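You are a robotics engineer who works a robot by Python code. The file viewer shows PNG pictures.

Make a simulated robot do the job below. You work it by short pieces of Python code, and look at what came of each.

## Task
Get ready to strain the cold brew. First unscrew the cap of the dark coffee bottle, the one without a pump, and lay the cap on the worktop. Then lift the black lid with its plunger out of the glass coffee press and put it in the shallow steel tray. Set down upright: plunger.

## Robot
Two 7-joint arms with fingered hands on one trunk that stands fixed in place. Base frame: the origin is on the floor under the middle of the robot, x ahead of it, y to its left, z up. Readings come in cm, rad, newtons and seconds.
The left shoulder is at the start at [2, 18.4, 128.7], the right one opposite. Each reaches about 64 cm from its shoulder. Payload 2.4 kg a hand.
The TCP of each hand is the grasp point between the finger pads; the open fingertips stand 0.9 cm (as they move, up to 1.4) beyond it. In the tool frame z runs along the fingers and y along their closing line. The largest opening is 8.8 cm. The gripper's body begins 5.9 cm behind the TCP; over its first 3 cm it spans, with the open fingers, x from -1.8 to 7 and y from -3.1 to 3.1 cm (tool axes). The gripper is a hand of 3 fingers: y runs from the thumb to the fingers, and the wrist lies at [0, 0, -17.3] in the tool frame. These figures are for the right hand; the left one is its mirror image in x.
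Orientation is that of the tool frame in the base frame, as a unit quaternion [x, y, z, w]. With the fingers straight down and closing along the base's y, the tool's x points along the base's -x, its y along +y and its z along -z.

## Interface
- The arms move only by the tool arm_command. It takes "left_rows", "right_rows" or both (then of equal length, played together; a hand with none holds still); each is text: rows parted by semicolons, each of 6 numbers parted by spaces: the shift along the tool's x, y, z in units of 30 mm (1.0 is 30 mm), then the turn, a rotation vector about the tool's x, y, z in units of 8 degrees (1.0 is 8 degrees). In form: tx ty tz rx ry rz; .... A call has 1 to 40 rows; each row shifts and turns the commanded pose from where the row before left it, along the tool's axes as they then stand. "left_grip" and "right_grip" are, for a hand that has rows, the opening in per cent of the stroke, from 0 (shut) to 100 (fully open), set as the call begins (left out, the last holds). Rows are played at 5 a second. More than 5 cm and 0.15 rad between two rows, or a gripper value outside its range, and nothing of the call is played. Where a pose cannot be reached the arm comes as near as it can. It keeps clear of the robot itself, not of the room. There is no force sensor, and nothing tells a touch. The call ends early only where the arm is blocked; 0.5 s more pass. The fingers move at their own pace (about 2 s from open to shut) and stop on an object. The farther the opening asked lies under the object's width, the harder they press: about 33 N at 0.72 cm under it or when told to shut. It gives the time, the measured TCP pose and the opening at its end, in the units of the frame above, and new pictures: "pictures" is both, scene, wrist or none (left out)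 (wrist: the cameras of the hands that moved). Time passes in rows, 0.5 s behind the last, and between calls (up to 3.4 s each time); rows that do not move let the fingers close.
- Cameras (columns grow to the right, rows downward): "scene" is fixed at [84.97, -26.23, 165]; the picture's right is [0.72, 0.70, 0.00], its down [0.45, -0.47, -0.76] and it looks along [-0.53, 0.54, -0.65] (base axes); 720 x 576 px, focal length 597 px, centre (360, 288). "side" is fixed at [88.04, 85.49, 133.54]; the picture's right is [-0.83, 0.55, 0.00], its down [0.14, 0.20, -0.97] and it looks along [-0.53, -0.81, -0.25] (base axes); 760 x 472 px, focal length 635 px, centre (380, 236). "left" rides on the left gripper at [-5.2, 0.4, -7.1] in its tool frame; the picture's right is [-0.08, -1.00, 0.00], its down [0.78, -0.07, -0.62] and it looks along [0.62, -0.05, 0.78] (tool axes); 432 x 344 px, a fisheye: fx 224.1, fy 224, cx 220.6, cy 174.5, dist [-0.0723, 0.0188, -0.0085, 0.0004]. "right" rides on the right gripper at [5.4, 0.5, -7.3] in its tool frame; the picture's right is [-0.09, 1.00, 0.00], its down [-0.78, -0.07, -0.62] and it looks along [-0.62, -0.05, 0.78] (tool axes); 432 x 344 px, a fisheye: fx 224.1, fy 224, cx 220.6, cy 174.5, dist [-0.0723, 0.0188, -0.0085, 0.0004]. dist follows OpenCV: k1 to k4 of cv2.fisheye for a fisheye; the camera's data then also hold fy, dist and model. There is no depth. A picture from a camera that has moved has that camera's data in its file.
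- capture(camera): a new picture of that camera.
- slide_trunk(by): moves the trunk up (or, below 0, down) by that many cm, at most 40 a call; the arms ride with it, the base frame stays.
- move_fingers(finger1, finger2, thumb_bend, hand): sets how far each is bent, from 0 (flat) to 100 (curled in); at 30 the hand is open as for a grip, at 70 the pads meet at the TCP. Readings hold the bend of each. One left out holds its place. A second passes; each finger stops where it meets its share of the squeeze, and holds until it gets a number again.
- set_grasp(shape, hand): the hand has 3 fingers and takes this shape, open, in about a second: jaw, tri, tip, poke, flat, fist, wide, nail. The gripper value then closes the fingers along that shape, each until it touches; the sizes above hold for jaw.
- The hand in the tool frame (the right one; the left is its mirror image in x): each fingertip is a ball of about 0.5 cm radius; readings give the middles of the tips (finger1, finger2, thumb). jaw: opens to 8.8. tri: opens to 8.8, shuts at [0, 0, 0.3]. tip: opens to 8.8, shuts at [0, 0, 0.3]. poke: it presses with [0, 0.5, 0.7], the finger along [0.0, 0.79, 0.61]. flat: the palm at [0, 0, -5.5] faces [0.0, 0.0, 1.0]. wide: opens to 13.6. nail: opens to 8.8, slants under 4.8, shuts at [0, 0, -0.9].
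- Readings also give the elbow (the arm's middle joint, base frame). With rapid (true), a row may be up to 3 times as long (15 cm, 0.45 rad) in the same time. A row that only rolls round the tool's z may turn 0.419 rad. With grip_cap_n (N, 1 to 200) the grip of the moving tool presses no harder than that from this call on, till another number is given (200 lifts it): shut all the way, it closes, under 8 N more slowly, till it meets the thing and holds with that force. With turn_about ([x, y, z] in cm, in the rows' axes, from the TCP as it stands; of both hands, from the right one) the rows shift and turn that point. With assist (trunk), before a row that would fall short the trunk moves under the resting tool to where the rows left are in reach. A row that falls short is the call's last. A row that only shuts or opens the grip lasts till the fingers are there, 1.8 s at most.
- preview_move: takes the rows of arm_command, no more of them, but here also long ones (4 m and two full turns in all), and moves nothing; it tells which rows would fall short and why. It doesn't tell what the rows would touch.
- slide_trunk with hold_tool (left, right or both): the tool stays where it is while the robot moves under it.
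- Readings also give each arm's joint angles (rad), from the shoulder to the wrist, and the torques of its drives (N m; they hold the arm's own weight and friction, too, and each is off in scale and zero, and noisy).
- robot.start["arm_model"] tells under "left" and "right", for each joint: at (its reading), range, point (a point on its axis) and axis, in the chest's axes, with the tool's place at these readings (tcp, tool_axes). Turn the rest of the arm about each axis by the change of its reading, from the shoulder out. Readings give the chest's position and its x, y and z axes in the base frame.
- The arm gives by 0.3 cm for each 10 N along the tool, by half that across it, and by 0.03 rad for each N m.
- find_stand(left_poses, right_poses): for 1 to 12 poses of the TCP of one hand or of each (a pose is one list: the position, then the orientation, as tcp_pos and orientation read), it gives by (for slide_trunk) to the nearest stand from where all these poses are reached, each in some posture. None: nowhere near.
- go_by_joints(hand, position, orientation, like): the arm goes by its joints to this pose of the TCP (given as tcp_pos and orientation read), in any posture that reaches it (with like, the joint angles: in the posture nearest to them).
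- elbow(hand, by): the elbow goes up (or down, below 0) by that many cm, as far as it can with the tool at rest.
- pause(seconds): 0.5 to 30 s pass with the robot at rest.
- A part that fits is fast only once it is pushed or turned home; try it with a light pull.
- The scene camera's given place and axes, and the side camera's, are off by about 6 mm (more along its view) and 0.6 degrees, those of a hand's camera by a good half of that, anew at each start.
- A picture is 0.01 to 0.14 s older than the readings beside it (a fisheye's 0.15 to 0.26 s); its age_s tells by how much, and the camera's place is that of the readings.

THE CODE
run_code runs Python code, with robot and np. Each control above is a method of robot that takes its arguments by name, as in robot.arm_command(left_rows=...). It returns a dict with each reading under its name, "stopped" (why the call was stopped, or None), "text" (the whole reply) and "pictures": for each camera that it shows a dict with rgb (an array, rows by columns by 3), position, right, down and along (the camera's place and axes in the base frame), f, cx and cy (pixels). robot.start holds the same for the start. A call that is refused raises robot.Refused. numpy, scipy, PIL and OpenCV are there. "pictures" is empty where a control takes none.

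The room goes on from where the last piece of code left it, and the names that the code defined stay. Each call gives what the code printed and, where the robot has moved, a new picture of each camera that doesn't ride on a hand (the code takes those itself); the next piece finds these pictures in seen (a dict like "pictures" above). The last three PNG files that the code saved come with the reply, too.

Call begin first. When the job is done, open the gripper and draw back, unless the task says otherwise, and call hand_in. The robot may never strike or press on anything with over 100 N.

Request:
begin()

```text
The code runs in /workdir/runs/start0.
time_s: 0.0
left_tcp_pos: [27.63, 33.28, 132.3]
left_orientation: [0.0, 1.0, 0.0, 0.001]
left_gripper_width: 8.83
left_shape: jaw
left_bend: [30.0, 30.0, 30.0]
left_fingertips: [[-0.79, 4.9, 0.31], [0.72, 4.94, 0.27], [0.02, -4.95, 0.29]]
left_joint angles: [2.82, -0.084, -0.771, 1.564, 0.286, -1.405, 0.791]
left_joint torques: [3.91, -1.52, -1.12, -2.13, 0.02, 0.03, -0.03]
left_elbow: [11.15, 18.39, 151.06]
right_tcp_pos: [27.53, 0.84, 124.57]
right_orientation: [-0.001, 1.0, 0.0, 0.001]
right_gripper_width: 8.81
right_shape: jaw
right_bend: [30.0, 30.0, 30.0]
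right_fingertips: [[0.8, 4.84, 0.33], [-0.8, 4.92, 0.42], [0.04, -4.96, 0.4]]
right_joint angles: [2.615, 0.01, 0.901, 1.684, -0.452, -1.157, -0.553]
right_joint torques: [6.57, 2.85, 0.91, -1.98, 0.0, 0.01, -0.07]
right_elbow: [15.48, -16.86, 148.53]
trunk travel left (down, up): [-50.0, 33.0]
chest position: [-0.04, 0.06, 128.79]
chest axes: [[1.0, 0.0, -0.0002], [0.0, 1.0, -0.0001], [0.0002, 0.0001, 1.0]]
at 0 s; pictures: scene, side
```

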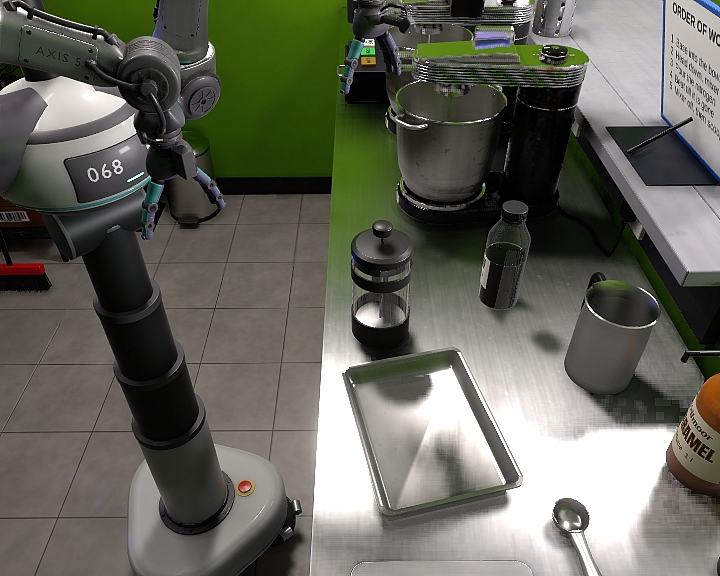

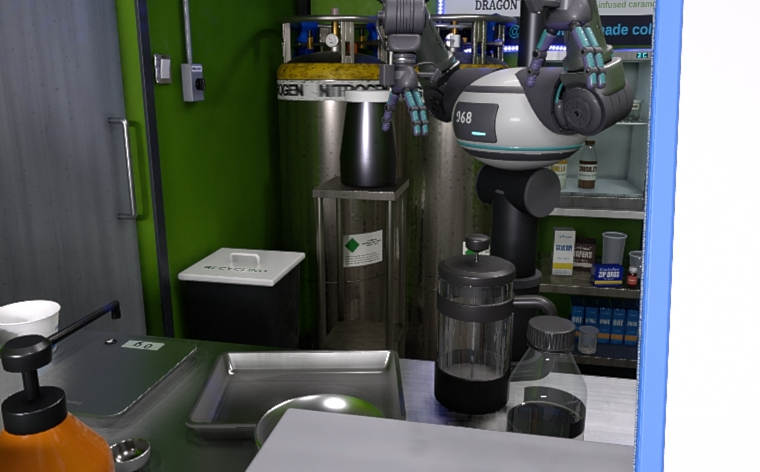

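```python
import numpy as np, cv2
from PIL import Image
print(robot.start.keys())
print(robot.start['arm_model'])
for k,v in robot.start['pictures'].items():
    print(k,{a:b for a,b in v.items() if a!='rgb'})
def save(rgb,name,s=1,crop=None):
    im=Image.fromarray(rgb)
    if crop: im=im.crop(crop)
    if s!=1: im=im.resize((int(im.width*s),int(im.height*s)),Image.BICUBIC)
    im.save(name)
sc=robot.start['pictures']['scene']; sd=robot.start['pictures']['side']
save(sc['rgb'],'a.png',3,(320,170,680,540))
save(sd['rgb'],'b.png',3,(380,200,660,472))
L=robot.capture(camera='left'); R=robot.capture(camera='right')
print(L['text']); print(L.keys())
save(np.hstack([L['pictures']['left']['rgb'],R['pictures']['right']['rgb']]),'c.png',2)
```

```text
dict_keys(['stopped', 'text', 'time_s', 'left_tcp_pos', 'left_orientation', 'left_gripper_width', 'left_shape', 'left_bend', 'left_fingertips', 'left_joint angles', 'left_joint torques', 'left_elbow', 'right_tcp_pos', 'right_orientation', 'right_gripper_width', 'right_shape', 'right_bend', 'right_fingertips', 'right_joint angles', 'right_joint torques', 'right_elbow', 'trunk travel left (down, up)', 'chest position', 'chest axes', 'pictures', 'arm_model'])
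{'left': {'at': [2.82115, -0.0843, -0.77109, 1.56434, 0.28536, -1.40464, 0.79046], 'range': [[-1.15192, 2.96706], [-0.40143, 2.56563], [-2.56563, 2.56563], [0.03491, 2.51327], [-2.86234, 2.86234], [-2.00713, 2.00713], [-3.00197, 3.00197]], 'point': [[1.97, 12.31, 0.02], [1.97, 18.42, 0.02], [4.22, 17.82, 6.81], [11.31, 18.23, 22.2], [17.07, 22.9, 23.52], [27.6, 33.32, 21.06], [27.61, 33.32, 15.56]], 'axis': [[0.0, -1.0, -0.0001], [-0.9492, 0.0, 0.3148], [-0.3137, 0.0842, -0.9458], [-0.6425, 0.7146, 0.2767], [-0.7011, -0.6939, 0.164], [0.7036, -0.7106, 0.0011], [-0.0017, -0.0002, 1.0]], 'slides': [False, False, False, False, False, False, False], 'tcp': [27.63, 33.32, 3.75], 'tool_axes': [[-1.0, 0.0, -0.0017], [0.0, 1.0, 0.0002], [0.0017, 0.0002, -1.0]]}, 'right': {'at': [2.61538, 0.0103, 0.90059, 1.68459, -0.45204, -1.15698, -0.55275], 'range': [[-1.15192, 2.96706], [-0.40143, 2.56563], [-2.56563, 2.56563], [0.03491, 2.51327], [-2.86234, 2.86234], [-2.00713, 2.00713], [-3.00197, 3.00197]], 'point': [[1.97, -12.33, 0.02], [1.97, -18.44, 0.02], [5.58, -18.52, 6.23], [15.4, -16.64, 19.91], [20.26, -10.92, 19.24], [27.48, 0.79, 13.21], [27.49, 0.79, 7.71]], 'axis': [[0.0, -1.0, -0.0001], [0.8648, 0.0, -0.5021], [0.5021, -0.0103, 0.8648], [-0.6746, 0.621, 0.3991], [0.4807, 0.7798, -0.401], [0.8515, -0.5243, 0.0011], [0.0015, 0.0003, -1.0]], 'slides': [False, False, False, False, False, False, False], 'tcp': [27.51, 0.79, -4.1], 'tool_axes': [[-1.0, -0.0009, -0.0015], [-0.0009, 1.0, 0.0003], [0.0015, 0.0003, -1.0]]}}
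scene {'position': array([ 84.97, -26.23, 165.  ]), 'right': array([0.7166, 0.6975, 0.    ]), 'down': array([ 0.4546, -0.467 , -0.7584]), 'along': array([-0.529 ,  0.5435, -0.6517]), 'f': 597.2, 'cx': 360.0, 'cy': 288.0, 'age_s': 0.072}
right {'position': array([ 22.33,   1.29, 131.76]), 'right': array([8.320e-02, 9.966e-01, 8.000e-04]), 'down': array([ 0.7784, -0.0654,  0.6245]), 'along': array([ 0.6223, -0.0514, -0.781 ]), 'f': 224.1, 'cx': 220.6, 'cy': 174.5, 'fy': 224.0, 'dist': array([-0.0723,  0.0188, -0.0085,  0.0004]), 'model': 'fisheye', 'age_s': 0.236}
left {'position': array([ 32.79,  33.87, 139.37]), 'right': array([ 8.480e-02, -9.964e-01,  4.000e-04]), 'down': array([-0.7821, -0.0663,  0.6196]), 'along': array([-0.6173, -0.0528, -0.7849]), 'f': 224.1, 'cx': 220.6, 'cy': 174.5, 'fy': 224.0, 'dist': array([-0.0723,  0.0188, -0.0085,  0.0004]), 'model': 'fisheye', 'age_s': 0.234}
side {'position': array([ 88.04,  85.49, 133.54]), 'right': array([-0.8349,  0.5503,  0.    ]), 'down': array([ 0.135 ,  0.2048, -0.9694]), 'along': array([-0.5335, -0.8094, -0.2453]), 'f': 635.1, 'cx': 380.0, 'cy': 236.0, 'age_s': 0.059}
taken
dict_keys(['stopped', 'text', 'taken', 'pictures'])
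at 0 s; pictures: a.png, b.png, c.png
```

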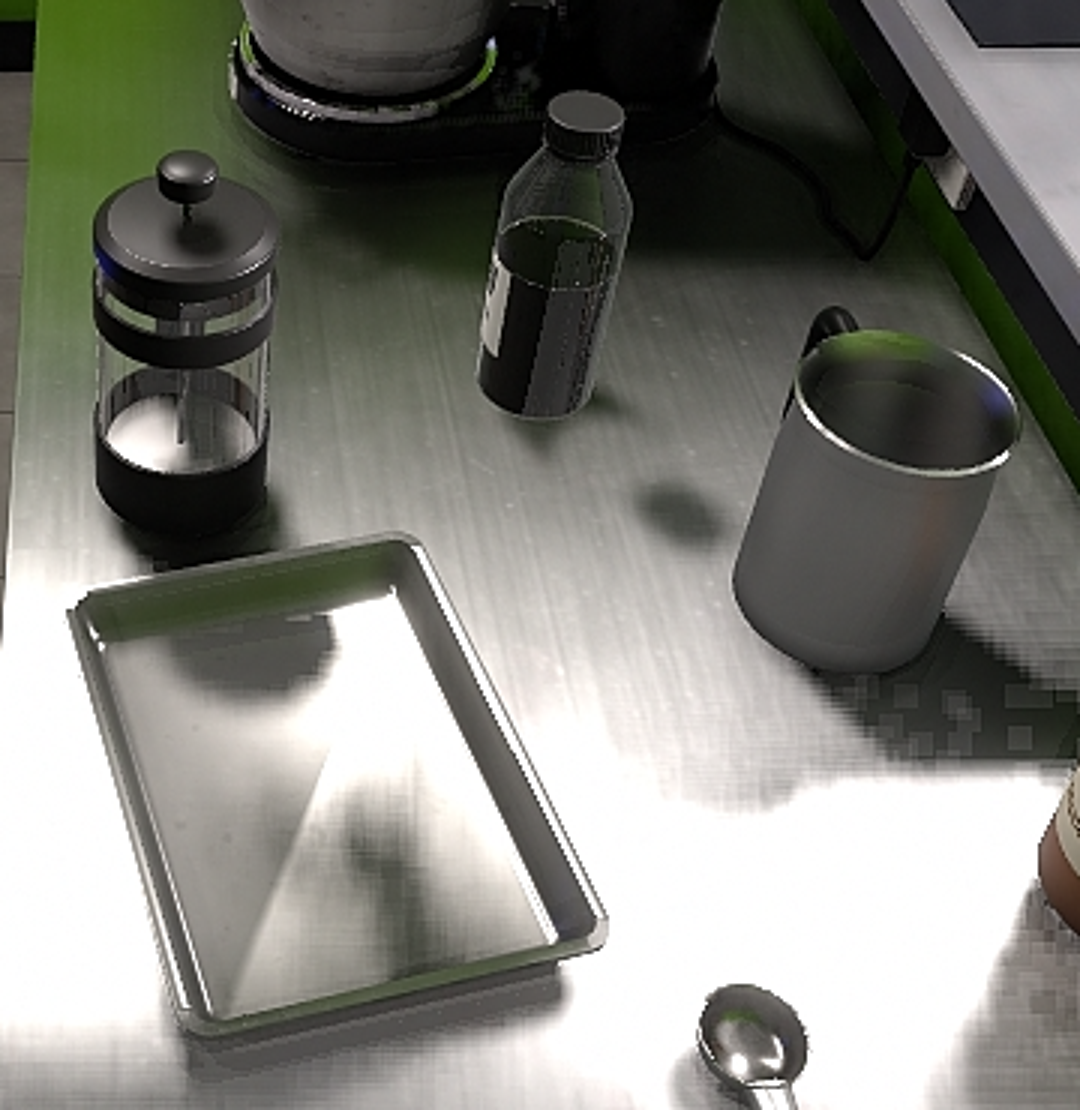

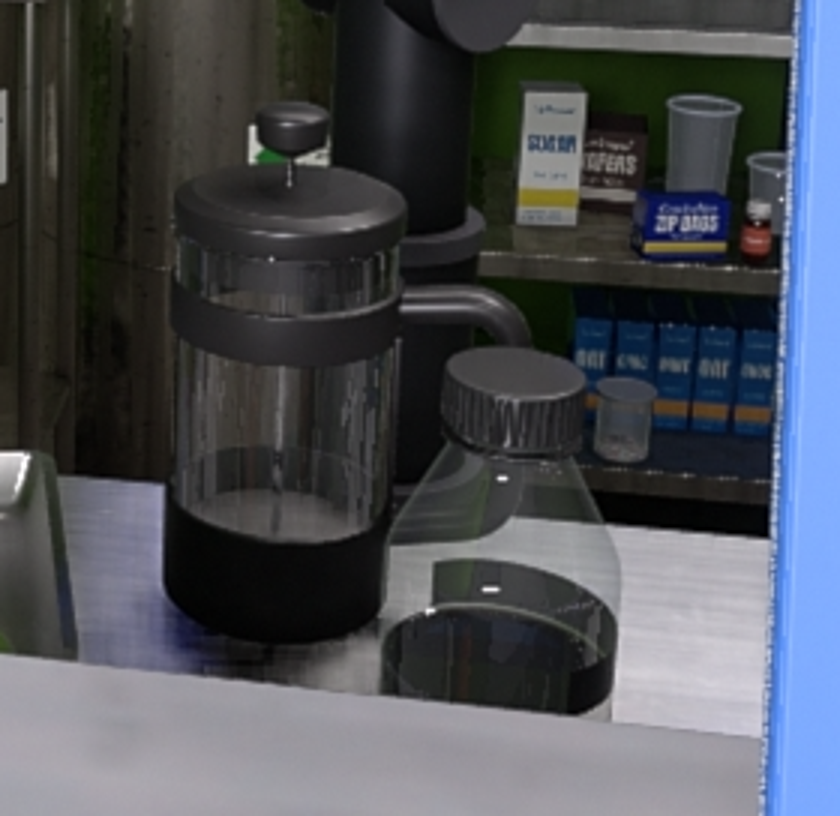

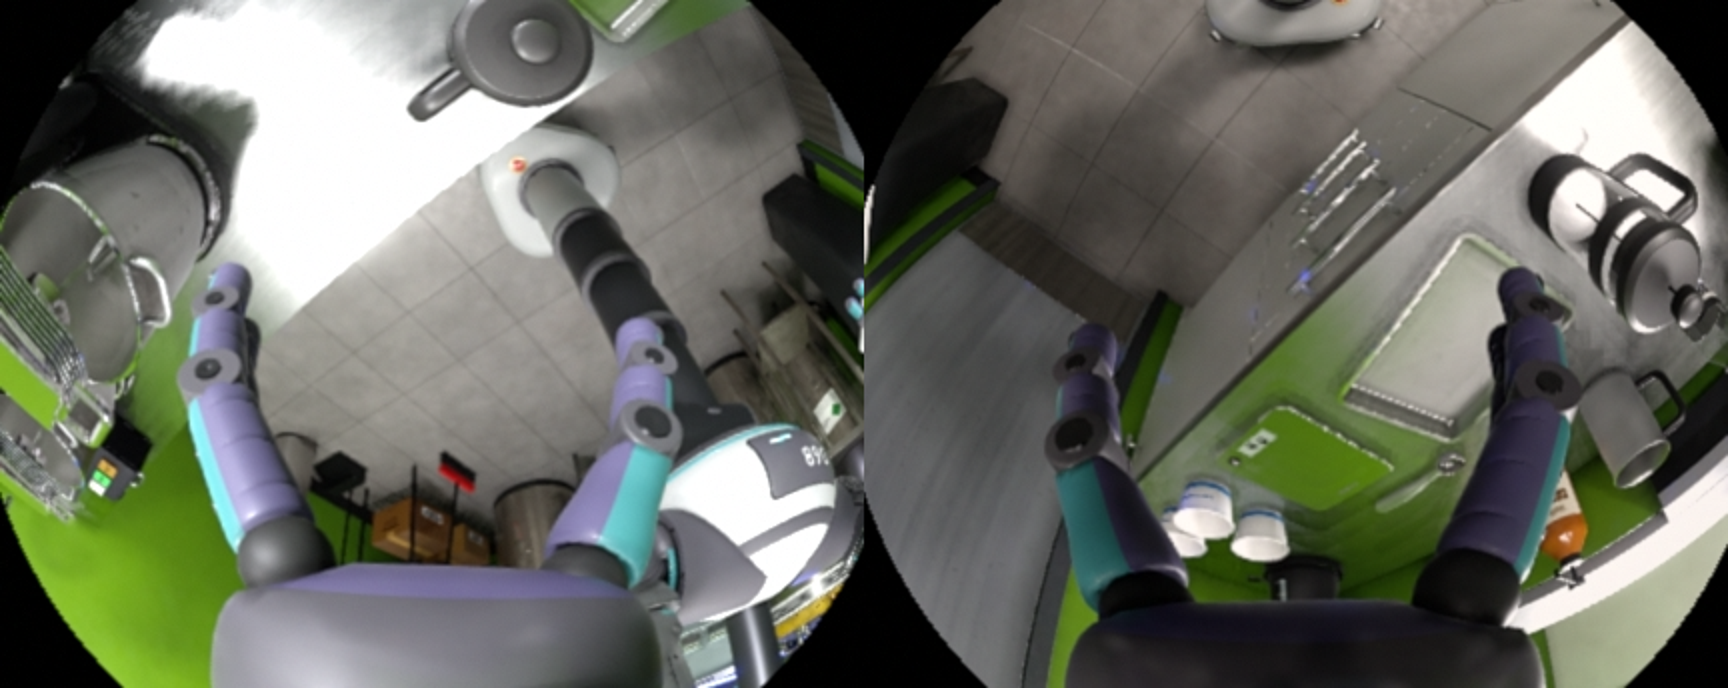

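```python
from scipy.spatial.transform import Rotation as Rot
def ray(c,u,v):
    if c.get('model')=='fisheye':
        K=np.array([[c['f'],0,c['cx']],[0,c['fy'],c['cy']],[0,0,1.]])
        x=(u-c['cx'])/c['f']; y=(v-c['cy'])/c['fy']; td=np.hypot(x,y); k=c['dist']
        th=td
        for _ in range(30):
            f=th*(1+k[0]*th**2+k[1]*th**4+k[2]*th**6+k[3]*th**8)-td
            df=1+3*k[0]*th**2+5*k[1]*th**4+7*k[2]*th**6+9*k[3]*th**8
            th-=f/df
        s=np.sin(th)/max(td,1e-9)
        d=x*s*c['right']+y*s*c['down']+np.cos(th)*c['along']
    else:
        d=(u-c['cx'])/c['f']*c['right']+(v-c['cy'])/c['f']*c['down']+c['along']
    return np.array(c['position'],float),d/np.linalg.norm(d)
def proj(c,P):
    P=np.atleast_2d(np.array(P,float))-c['position']
    x=P@c['right'];y=P@c['down'];z=P@c['along']
    if c.get('model')=='fisheye':
        r=np.hypot(x,y); th=np.arctan2(r,z);k=c['dist']
        td=th*(1+k[0]*th**2+k[1]*th**4+k[2]*th**6+k[3]*th**8)
        return np.stack([c['cx']+c['f']*td*x/np.maximum(r,1e-9),c['cy']+c['fy']*td*y/np.maximum(r,1e-9)],1)
    return np.stack([c['cx']+c['f']*x/z,c['cy']+c['f']*y/z],1)
def tri(obs):
    A=np.zeros((3,3));b=np.zeros(3);rs=[]
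    for c,u,v in obs:
        o,d=ray(c,u,v);M=np.eye(3)-np.outer(d,d);A+=M;b+=M@o;rs.append((o,M))
    P=np.linalg.solve(A,b)
    return P.round(2),[round(float(np.linalg.norm(M@(P-o))),2) for o,M in rs]
def onz(c,u,v,z):
    o,d=ray(c,u,v);return (o+d*(z-o[2])/d[2]).round(2)
l0=L['pictures']['left'];r0=R['pictures']['right']
print('knob',tri([(sc,382.7,226),(sd,477.3,237.7)]), tri([(sc,382.7,226),(sd,477.3,237.7),(l0,267,20),(r0,(1688-864)/2,152)]))
print('cap',tri([(sc,515.3,207.3),(sd,551.7,324)]))
print('tray c1',tri([(sc,457,349),(sd,396,351)]))
print('tray c2',tri([(sc,344,372),(sd,396,351)]))
print('tray c3',tri([(sc,382,514),(sd,220,353)]))
print('tray c4',tri([(sc,522,483),(sd,186,428)]))
print('spoon',tri([(sc,571,514),(sd,130,451)]))
```

```text
knob (array([ 36.22,  28.7 , 114.11]), [0.0, 0.0]) (array([ 35.48,  28.49, 113.42]), [0.79, 0.65, 0.83, 0.91])
cap (array([ 46.06,  49.68, 112.06]), [0.04, 0.04])
tray c1 (array([ 50.48,  28.76, 101.05]), [2.22, 2.22])
tray c2 (array([39.95, 16.31, 95.01]), [0.29, 0.29])
tray c3 (array([60.69,  2.88, 95.17]), [0.29, 0.29])
tray c4 (array([70.61, 19.15, 94.58]), [0.21, 0.21])
spoon (array([77.15, 19.98, 94.27]), [0.0, 0.0])
at 0 s; pictures: none, as the robot has not moved
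```

```python
for z in (92,):
  for n,(u,v) in dict(edge1=(334,110),edge2=(322,350),edge3=(310,570),press_front=(380,348),bottle_front=(499,309),mug_front=(598,394),mixer_l=(400,212),mixer_f=(440,226),mixer_r=(558,210),back=(620,240),back2=(700,350)).items():
    print(n,z,onz(sc,u,v,z))
print('shelf',[onz(sc,685,276,z) for z in (110,115,120)])
print('shelf corner',tri([(sc,685,276),(sd,287,408)]))
print('mug top',tri([(sc,622,305),(sd,320,420)]))
print('lid center',tri([(sc,382,246),(sd,477,264)]))
print('press bottom',tri([(sc,380.5,318),(sd,472.3,373)]))
save(sc['rgb'],'a.png',3,(320,0,720,300))
save(sd['rgb'],'b.png',2)
```

```text
edge1 92 [-34.34  85.64  92.  ]
edge2 92 [32.26 18.81 92.  ]
edge3 92 [57.91 -7.1  92.  ]
press_front 92 [38.9  25.91 92.  ]
bottle_front 92 [47.71 47.96 92.  ]
mug_front 92 [69.86 42.34 92.  ]
mixer_l 92 [14.12 59.19 92.  ]
mixer_f 92 [23.79 61.1  92.  ]
mixer_r 92 [38.63 84.17 92.  ]
back 92 [53.64 83.1  92.  ]
back2 92 [77.59 62.93 92.  ]
shelf [array([ 72.17,  54.35, 110.  ]), array([ 73.33,  47.02, 115.  ]), array([ 74.49,  39.7 , 120.  ])]
shelf corner (array([ 72.61,  50.87, 112.43]), [0.12, 0.12])
mug top (array([ 67.52,  45.56, 107.29]), [0.17, 0.17])
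lid center (array([ 36.18,  28.66, 110.59]), [0.14, 0.14])
press bottom (array([36.31, 28.6 , 95.69]), [0.23, 0.23])
at 0 s; pictures: a.png, b.png
```

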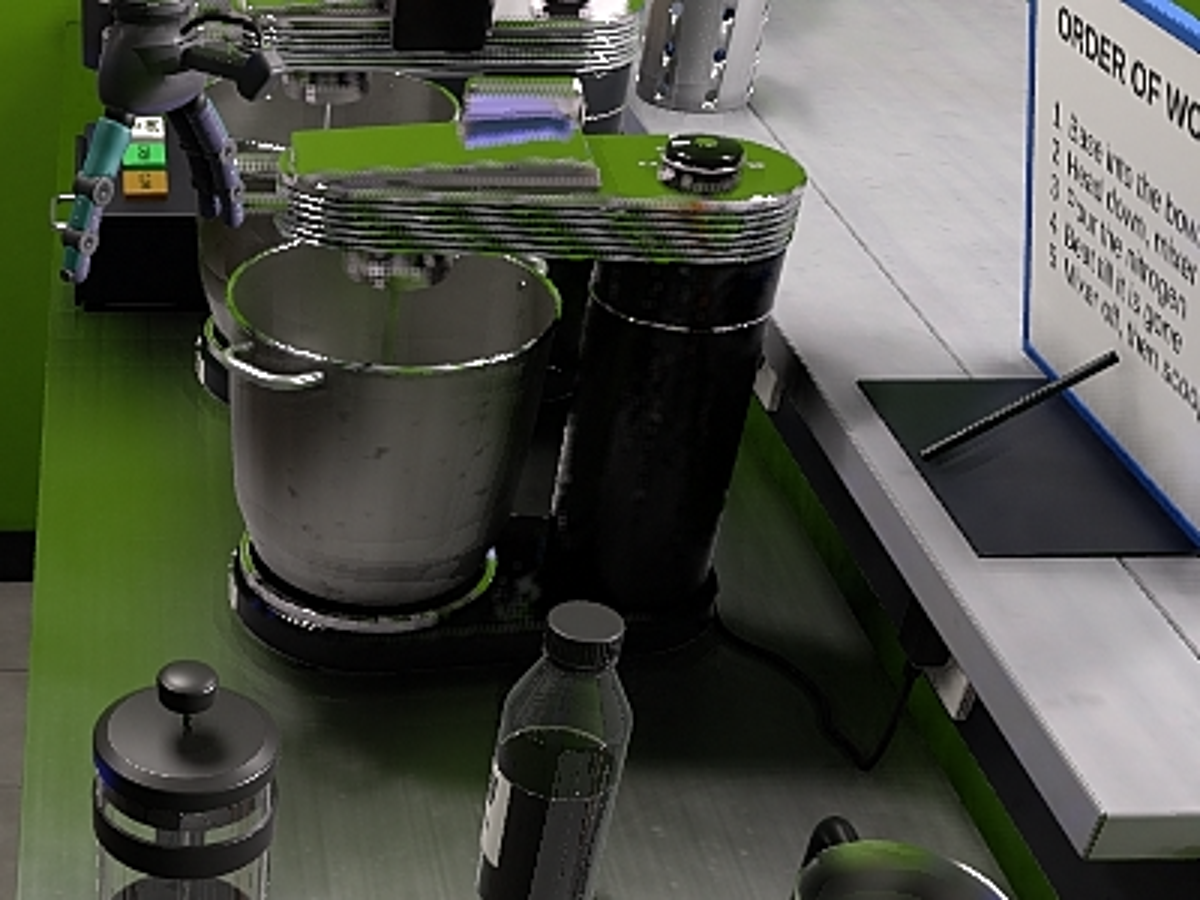

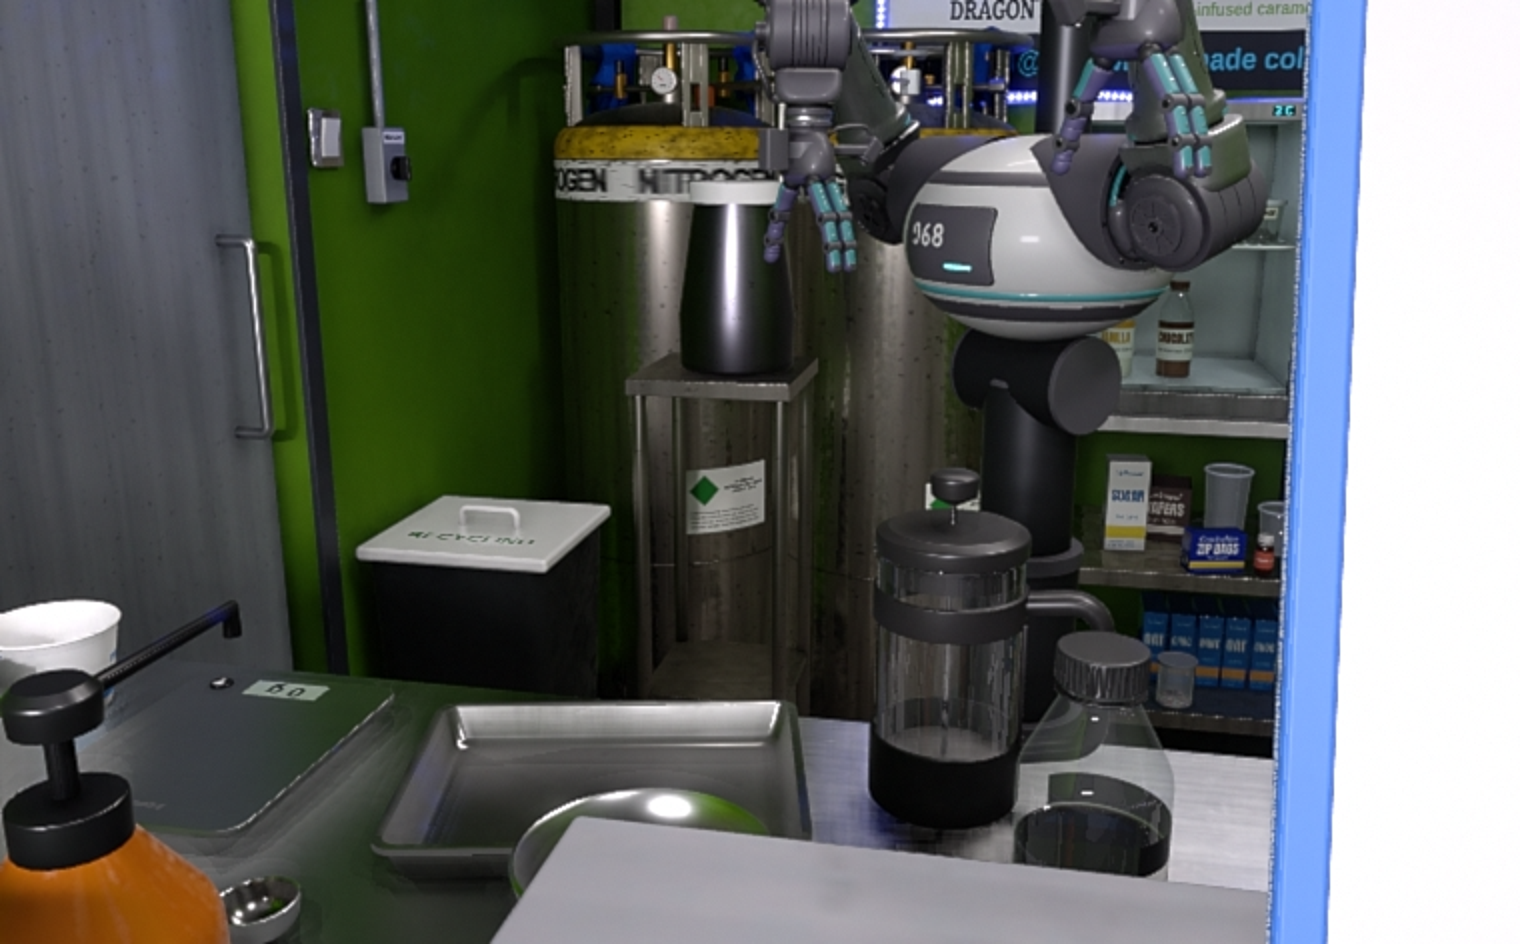

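```python
print('bowl handle',tri([(sc,407,125),(l0,82,148)]))
print('press handle',tri([(sd,554,308),(l0,207,55)]))
for z in (112,115): print('bowl rim',z,[onz(sc,u,v,z) for u,v in [(396,100),(452,124),(506,100)]])
for z in (122,126): print('head',z,[onz(sc,u,v,z) for u,v in [(414,58),(520,60),(588,58)]])
state=dict(robot.start)
def upd(r):
    for k,v in r.items():
        if k not in('pictures','text'): state[k]=v
    return r
def pose(h): return np.array(state[h+'_tcp_pos'],float),Rot.from_quat(state[h+'_orientation'])
def ori(yaw,pitch,roll=0):
    # pitch: 0 = fingers straight down, 90 = horizontal; yaw: heading of fingers; roll about tool z
    R0=Rot.from_quat([0,1,0,0])
    return Rot.from_euler('z',yaw,degrees=True)*Rot.from_euler('y',-pitch,degrees=True)*R0*Rot.from_euler('z',roll,degrees=True)
def path(p0,R0,p1,R1,step=2.0,ang=6.0,n=None,ease=True):
    p1=np.array(p1,float)
    rv=(R0.inv()*R1).as_rotvec()
    if n is None: n=max(1,int(np.ceil(max(np.linalg.norm(p1-p0)/step,np.degrees(np.linalg.norm(rv))/ang))))
    if ease and n>=3:
        w=np.array([0.33,0.67]+[1.0]*(n-2)+[0.67,0.33]); s=np.cumsum(w)/w.sum()
    else: s=np.arange(1,n+1)/n
    return [(p0+(p1-p0)*t,R0*Rot.from_rotvec(rv*t)) for t in s]
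def rows_of(p0,R0,ps):
    out=[]
    for p,Rr in ps:
        t=R0.inv().apply(p-p0)/3.0; r=np.degrees((R0.inv()*Rr).as_rotvec())/8.0
        out.append(' '.join('%.5f'%x for x in list(t)+list(r))); p0,R0=p,Rr
    return out
def show(r=None):
    for h in('left','right'):
        print(h,state[h+'_tcp_pos'],state[h+'_orientation'],'w',state[h+'_gripper_width'],'el',state[h+'_elbow'],'q',state[h+'_joint angles'])
    print('chest',state['chest position'],'t',state['time_s'],'stopped',state['stopped'])
def plan(h,wps,**kw):
    p,Rr=pose(h);ps=[];p0,R0=p,Rr
    for q,Q in wps:
        Q=Rr if Q is None else Q
        ps+=path(p,Rr,q,Q,**kw);p,Rr=ps[-1]
    return rows_of(p0,R0,ps)
def preview(h,wps,**kw):
    rows=plan(h,wps,**kw)
    r=robot.preview_move(**{h+'_rows':';'.join(rows)});print(len(rows),r['text']);return r
def move(h,wps,grip=None,extra={},**kw):
    rows=plan(h,wps,**kw)
    for i in range(0,len(rows),40):
        a={h+'_rows':';'.join(rows[i:i+40])};a.update(extra)
        if grip is not None:a[h+'_grip']=grip
        r=upd(robot.arm_command(**a))
        if r['stopped']: print('STOPPED',r['stopped']);break
    p,Rr=pose(h);Q=wps[-1][1]
    print('err',(p-np.array(wps[-1][0])).round(2),None if Q is None else np.degrees((Rr*Q.inv()).as_rotvec()).round(2))
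    return r
def cap(n): return robot.capture(camera=n)['pictures'][n]
print(ori(0,90).as_matrix().round(2))
preview('left',[([33,45,130],ori(10,55))])
```

```text
bowl handle (array([ 18.27,  53.28, 115.88]), [1.03, 1.03])
press handle (array([ 28.63,  35.31, 105.41]), [0.28, 0.28])
bowl rim 112 [array([  4.25,  67.79, 112.  ]), array([ 20.02,  66.9 , 112.  ]), array([ 21.19,  84.28, 112.  ])]
bowl rim 115 [array([  8.82,  62.47, 115.  ]), array([ 23.69,  61.63, 115.  ]), array([ 24.8 ,  78.02, 115.  ])]
head 122 [array([  8.53,  67.8 , 122.  ]), array([ 24.35,  81.66, 122.  ]), array([ 33.49,  92.1 , 122.  ])]
head 126 [array([ 15.64,  59.06, 126.  ]), array([ 29.99,  71.62, 126.  ]), array([ 38.28,  81.1 , 126.  ])]
[[-0.  0.  1.]
 [ 0.  1.  0.]
 [-1.  0. -0.]]
12 every row is in reach
left fingertips at the last pose, as now bent (base frame): [[32.9, 50.0, 130.6], [32.0, 49.8, 129.3], [34.1, 40.2, 129.9]]
at 0 s; pictures: scene, side
```

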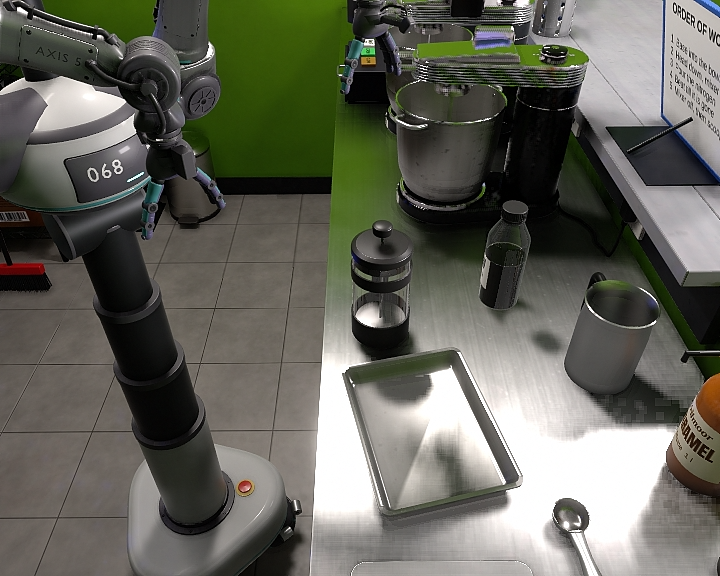

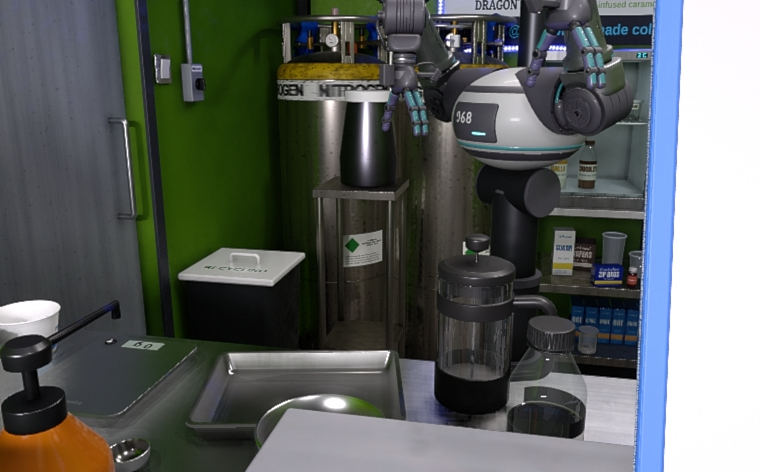

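```python
AM=robot.start['arm_model']
def fk(h,q,chest=None):
    m=AM[h]; chest=np.array(state['chest position'] if chest is None else chest,float)
    Rt=np.eye(3);t=np.zeros(3);pts=[]
    for i in range(7):
        p=np.array(m['point'][i]);a=np.array(m['axis'][i]);a=a/np.linalg.norm(a)
        pts.append(Rt@p+t+chest)
        Ri=Rot.from_rotvec(a*(q[i]-m['at'][i])).as_matrix()
        t=t+Rt@(p-Ri@p);Rt=Rt@Ri
    tcp=Rt@np.array(m['tcp'])+t+chest
    return tcp,Rot.from_matrix(Rt@np.array(m['tool_axes']).T),np.array(pts)
print(fk('left',state['left_joint angles']))
r=move('left',[([37,41,130],ori(15,55))]);show()
l1=cap('left');save(l1['rgb'],'a.png',3)
```

```text
(array([ 27.60332273,  33.37175704, 132.51289514]), Rotation.from_matrix(array([[-9.99999369e-01, -5.60541726e-04,  9.73687007e-04],
                            [-5.61122737e-04,  9.99999665e-01, -5.96541698e-04],
                            [-9.73352294e-04, -5.97087680e-04, -9.99999348e-01]])), array([[  1.93      ,  12.37      , 128.81      ],
       [  1.9299993 ,  18.48      , 128.81      ],
       [  4.18786313,  17.88214621, 135.59757849],
       [ 11.29566926,  18.29702983, 150.97923197],
       [ 17.05726876,  22.9666673 , 152.29352152],
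       [ 27.58589384,  33.38554523, 149.82290687],
       [ 27.59189914,  33.38116425, 144.3229028 ]]))
err [ 0.07  0.13 -0.11] [ 0.12 -0.03  0.22]
left [37.07, 41.13, 129.89] [-0.117, 0.879, 0.062, 0.458] w 8.83 el [11.88, 21.6, 150.37] q [2.789, 0.044, -0.841, 1.922, 1.632, -0.583, -0.202]
right [27.56, 0.84, 124.53] [-0.001, 1.0, 0.0, 0.0] w 8.81 el [15.74, -16.56, 148.52] q [2.615, 0.009, 0.901, 1.684, -0.452, -1.157, -0.553]
chest [-0.03, 0.05, 128.78] t 2.9 stopped None
at 3 s; pictures: scene, side, a.png
```

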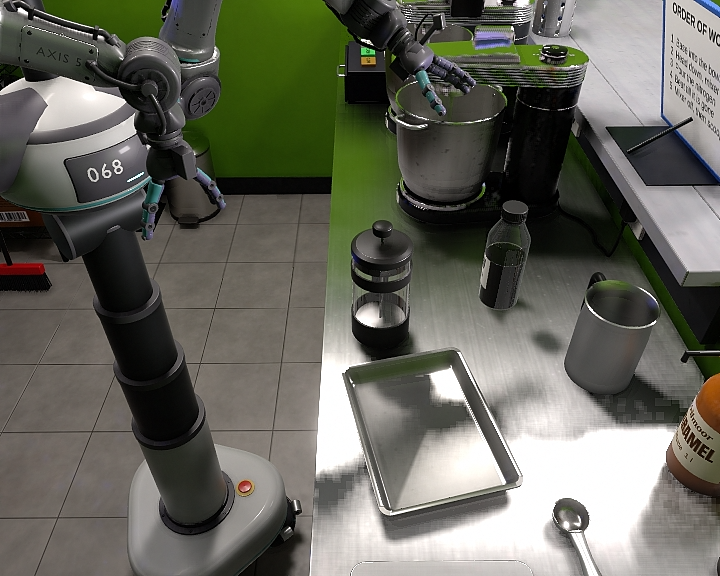

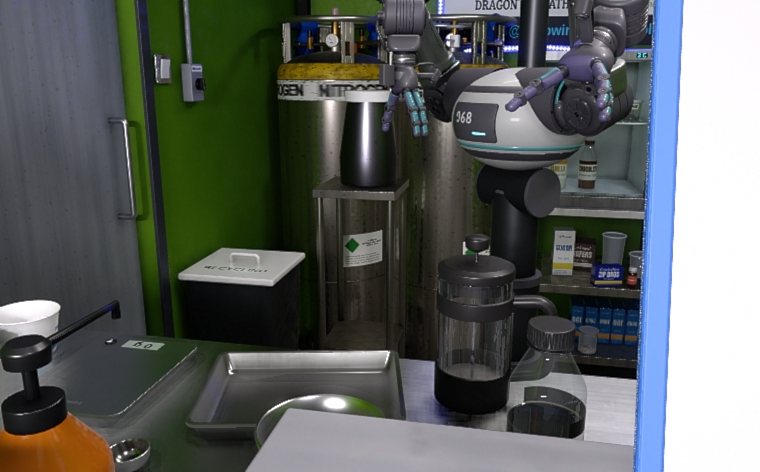

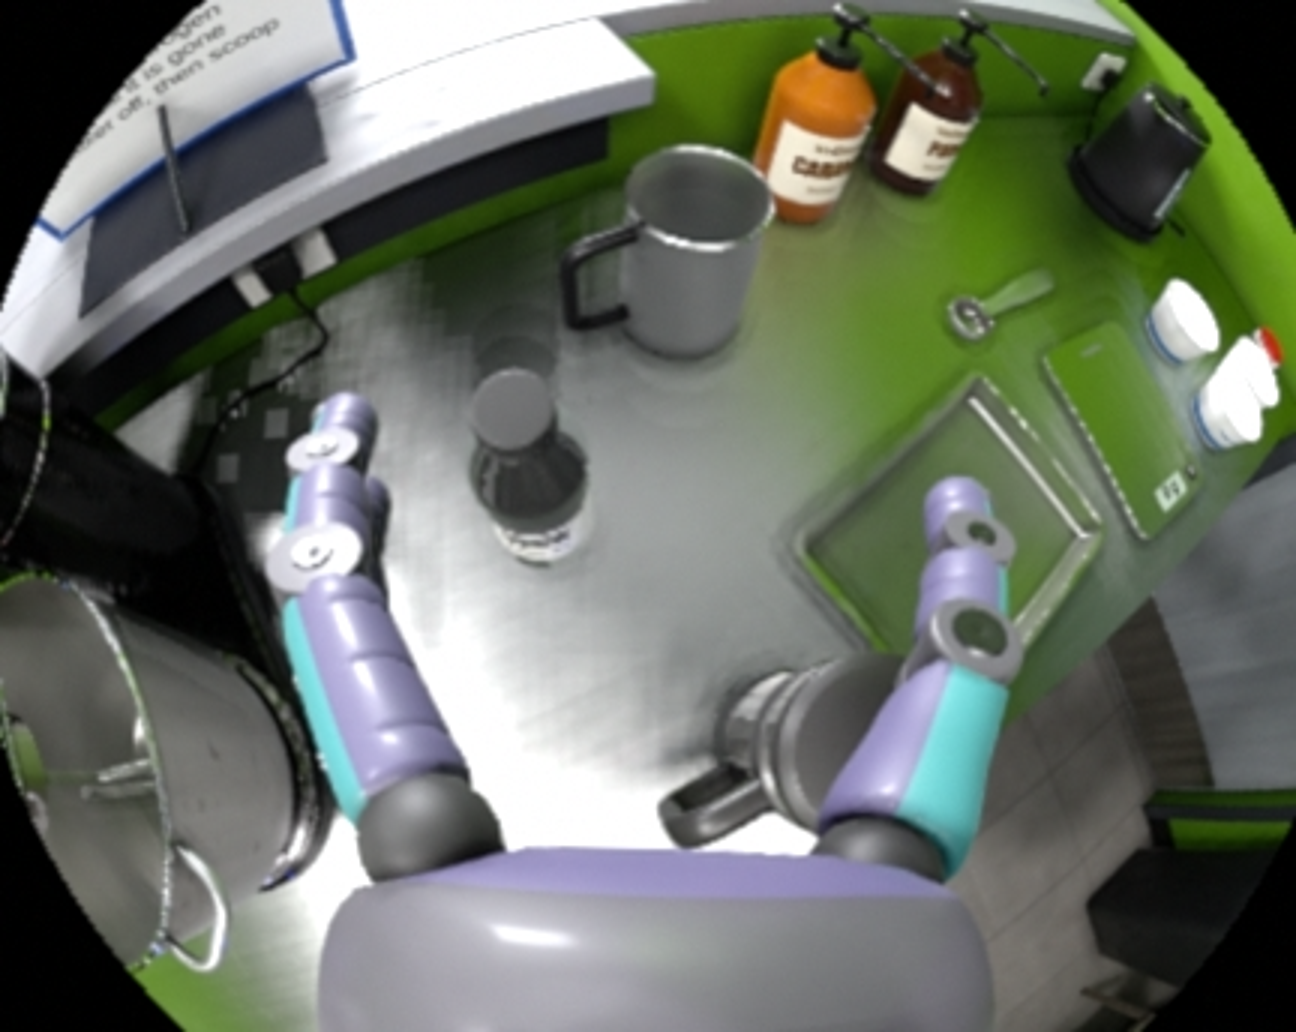

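```python
def s2(x,s=3): return (x+0.5)/s-0.5
print(tri([(sc,515.3,207.3),(sd,551.7,324),(l1,170.7,136)]), onz(l1,170.7,136,112))
print('bowl handle',tri([(sc,407,127),(l0,82,148),(l1,74,305)]))
print('press handle',tri([(sd,554,308),(l0,207,55),(l1,227,278)]))
r=move('left',[([40,46,122],ori(10,65))]);show()
l2=cap('left');save(l2['rgb'],'a.png',3)
```

```text
(array([ 45.68,  49.64, 111.84]), [0.38, 0.25, 0.45]) [ 45.12  49.5  112.  ]
bowl handle (array([ 18.74,  53.26, 115.55]), [0.71, 1.45, 0.85])
press handle (array([ 29.07,  35.67, 105.52]), [0.27, 0.63, 0.6])
err [ 0.03 -0.16  0.15] [ 0.17  0.03 -0.23]
left [40.03, 45.84, 122.15] [-0.071, 0.84, 0.047, 0.535] w 8.83 el [16.72, 29.14, 144.46] q [2.489, 0.38, -0.794, 1.754, 2.105, -0.84, -0.791]
right [27.56, 0.87, 124.54] [0.0, 1.0, 0.0, 0.001] w 8.81 el [15.37, -16.52, 148.38] q [2.615, 0.01, 0.901, 1.682, -0.452, -1.159, -0.553]
chest [-0.04, 0.08, 128.75] t 4.7 stopped None
at 5 s; pictures: scene, side, a.png
```

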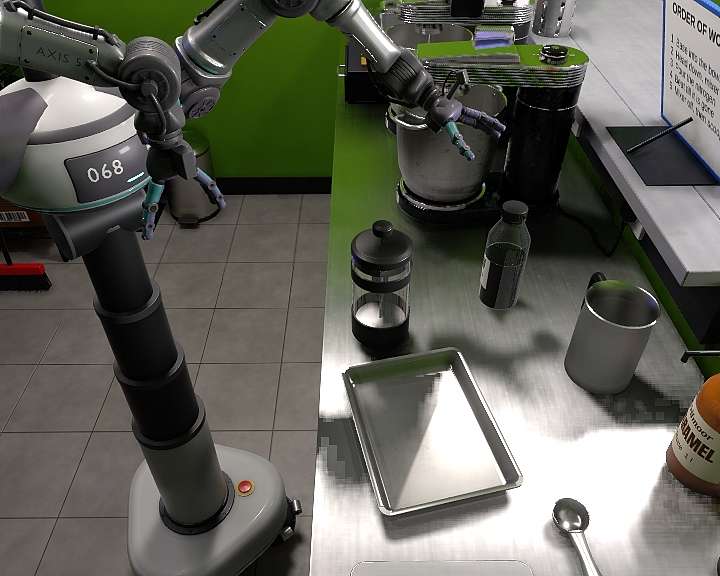

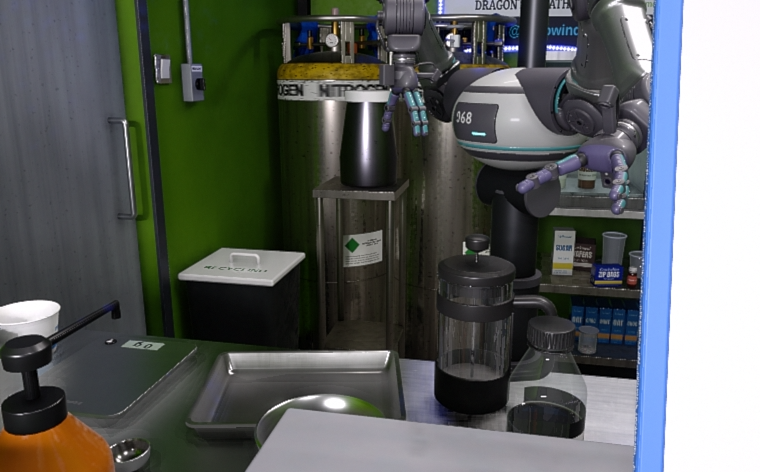

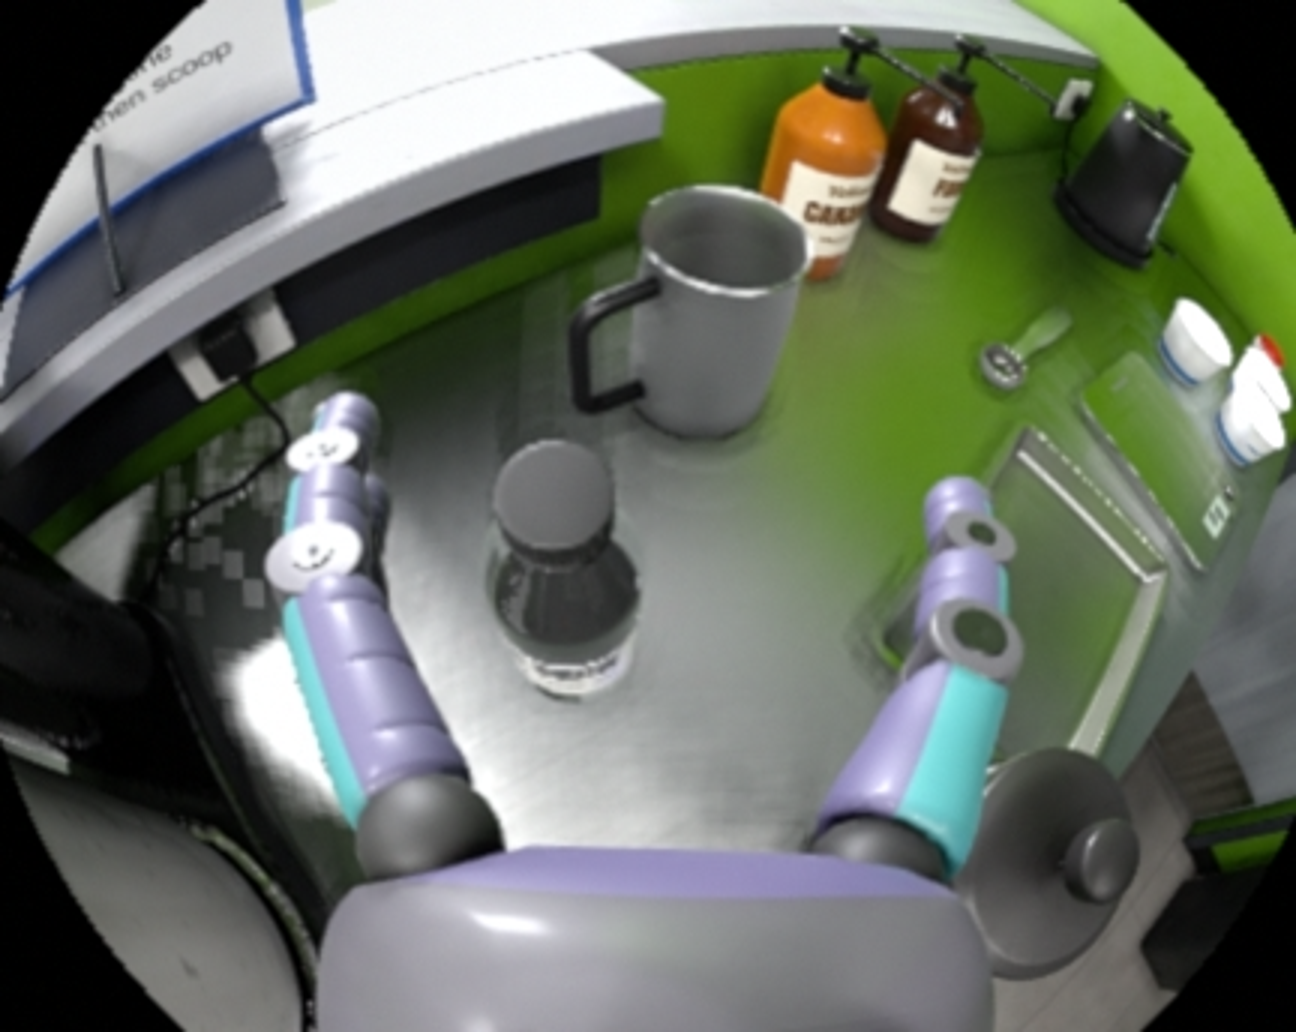

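```python
print('cap',tri([(l1,s2(512),s2(408)),(l2,s2(554),s2(494)),(sd,551.7,324)]))
print('cap',tri([(l1,s2(512),s2(408)),(l2,s2(554),s2(494))]))
for z in (111,111.5,112): print(onz(l2,s2(554),s2(494),z),np.linalg.norm(onz(l2,s2(495),s2(500),z)-onz(l2,s2(613),s2(488),z)))
print('knob',tri([(l0,s2(535,2),s2(40,2)),(l2,s2(1108),s2(858)),(r0,s2(1688-864,2),s2(304,2))]))
def tips(h):
    p,Rr=pose(h);return p+Rr.apply(np.array(state[h+'_fingertips']))
def mark(c,Ps,s=3,crop=None,lines=()):
    im=c['rgb']
    x0,y0=0,0
    if crop: x0,y0,x1,y1=crop; im=im[y0:y1,x0:x1]
    im=cv2.resize(im,None,fx=s,fy=s,interpolation=cv2.INTER_CUBIC)
    if len(Ps):
      for u,v in proj(c,Ps): cv2.circle(im,(int(round((u-x0+.5)*s-.5)),int(round((v-y0+.5)*s-.5))),3,(255,0,0),-1)
    for Ln in lines:
        uv=(proj(c,Ln)-[x0,y0]+.5)*s-.5
        cv2.polylines(im,[np.round(uv).astype(np.int32)],False,(255,255,0),1)
    return im
def circ(c,r,Rr=None):
    a=np.linspace(0,2*np.pi,60);P=np.stack([r*np.cos(a),r*np.sin(a),0*a],1)
    if Rr is not None:P=Rr.apply(P)
    return P+np.array(c)
T=np.vstack([tips('left'),tips('right')])
save(mark(seen['scene'],T,3,(120,80,540,260)),'a.png')
save(mark(seen['side'],T,4,(360,60,660,240)),'b.png')
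save(mark(l2,tips('left'),3,lines=[circ([45.3,49.5,111.6],1.9),circ([45.3,49.5,104],3.2),circ([45.3,49.5,92],3.2)]),'c.png')
```

```text
cap (array([ 45.32,  49.49, 111.72]), [0.17, 0.22, 0.37])
cap (array([ 45.41,  49.76, 111.26]), [0.06, 0.06])
[ 45.49  49.77 111.  ] 3.831931627782516
[ 45.23  49.66 111.5 ] 3.727760721934821
[ 44.97  49.55 112.  ] 3.6294489939934382
knob (array([ 35.72,  28.71, 111.89]), [0.88, 0.59, 0.4])
at 5 s; pictures: a.png, b.png, c.png
```

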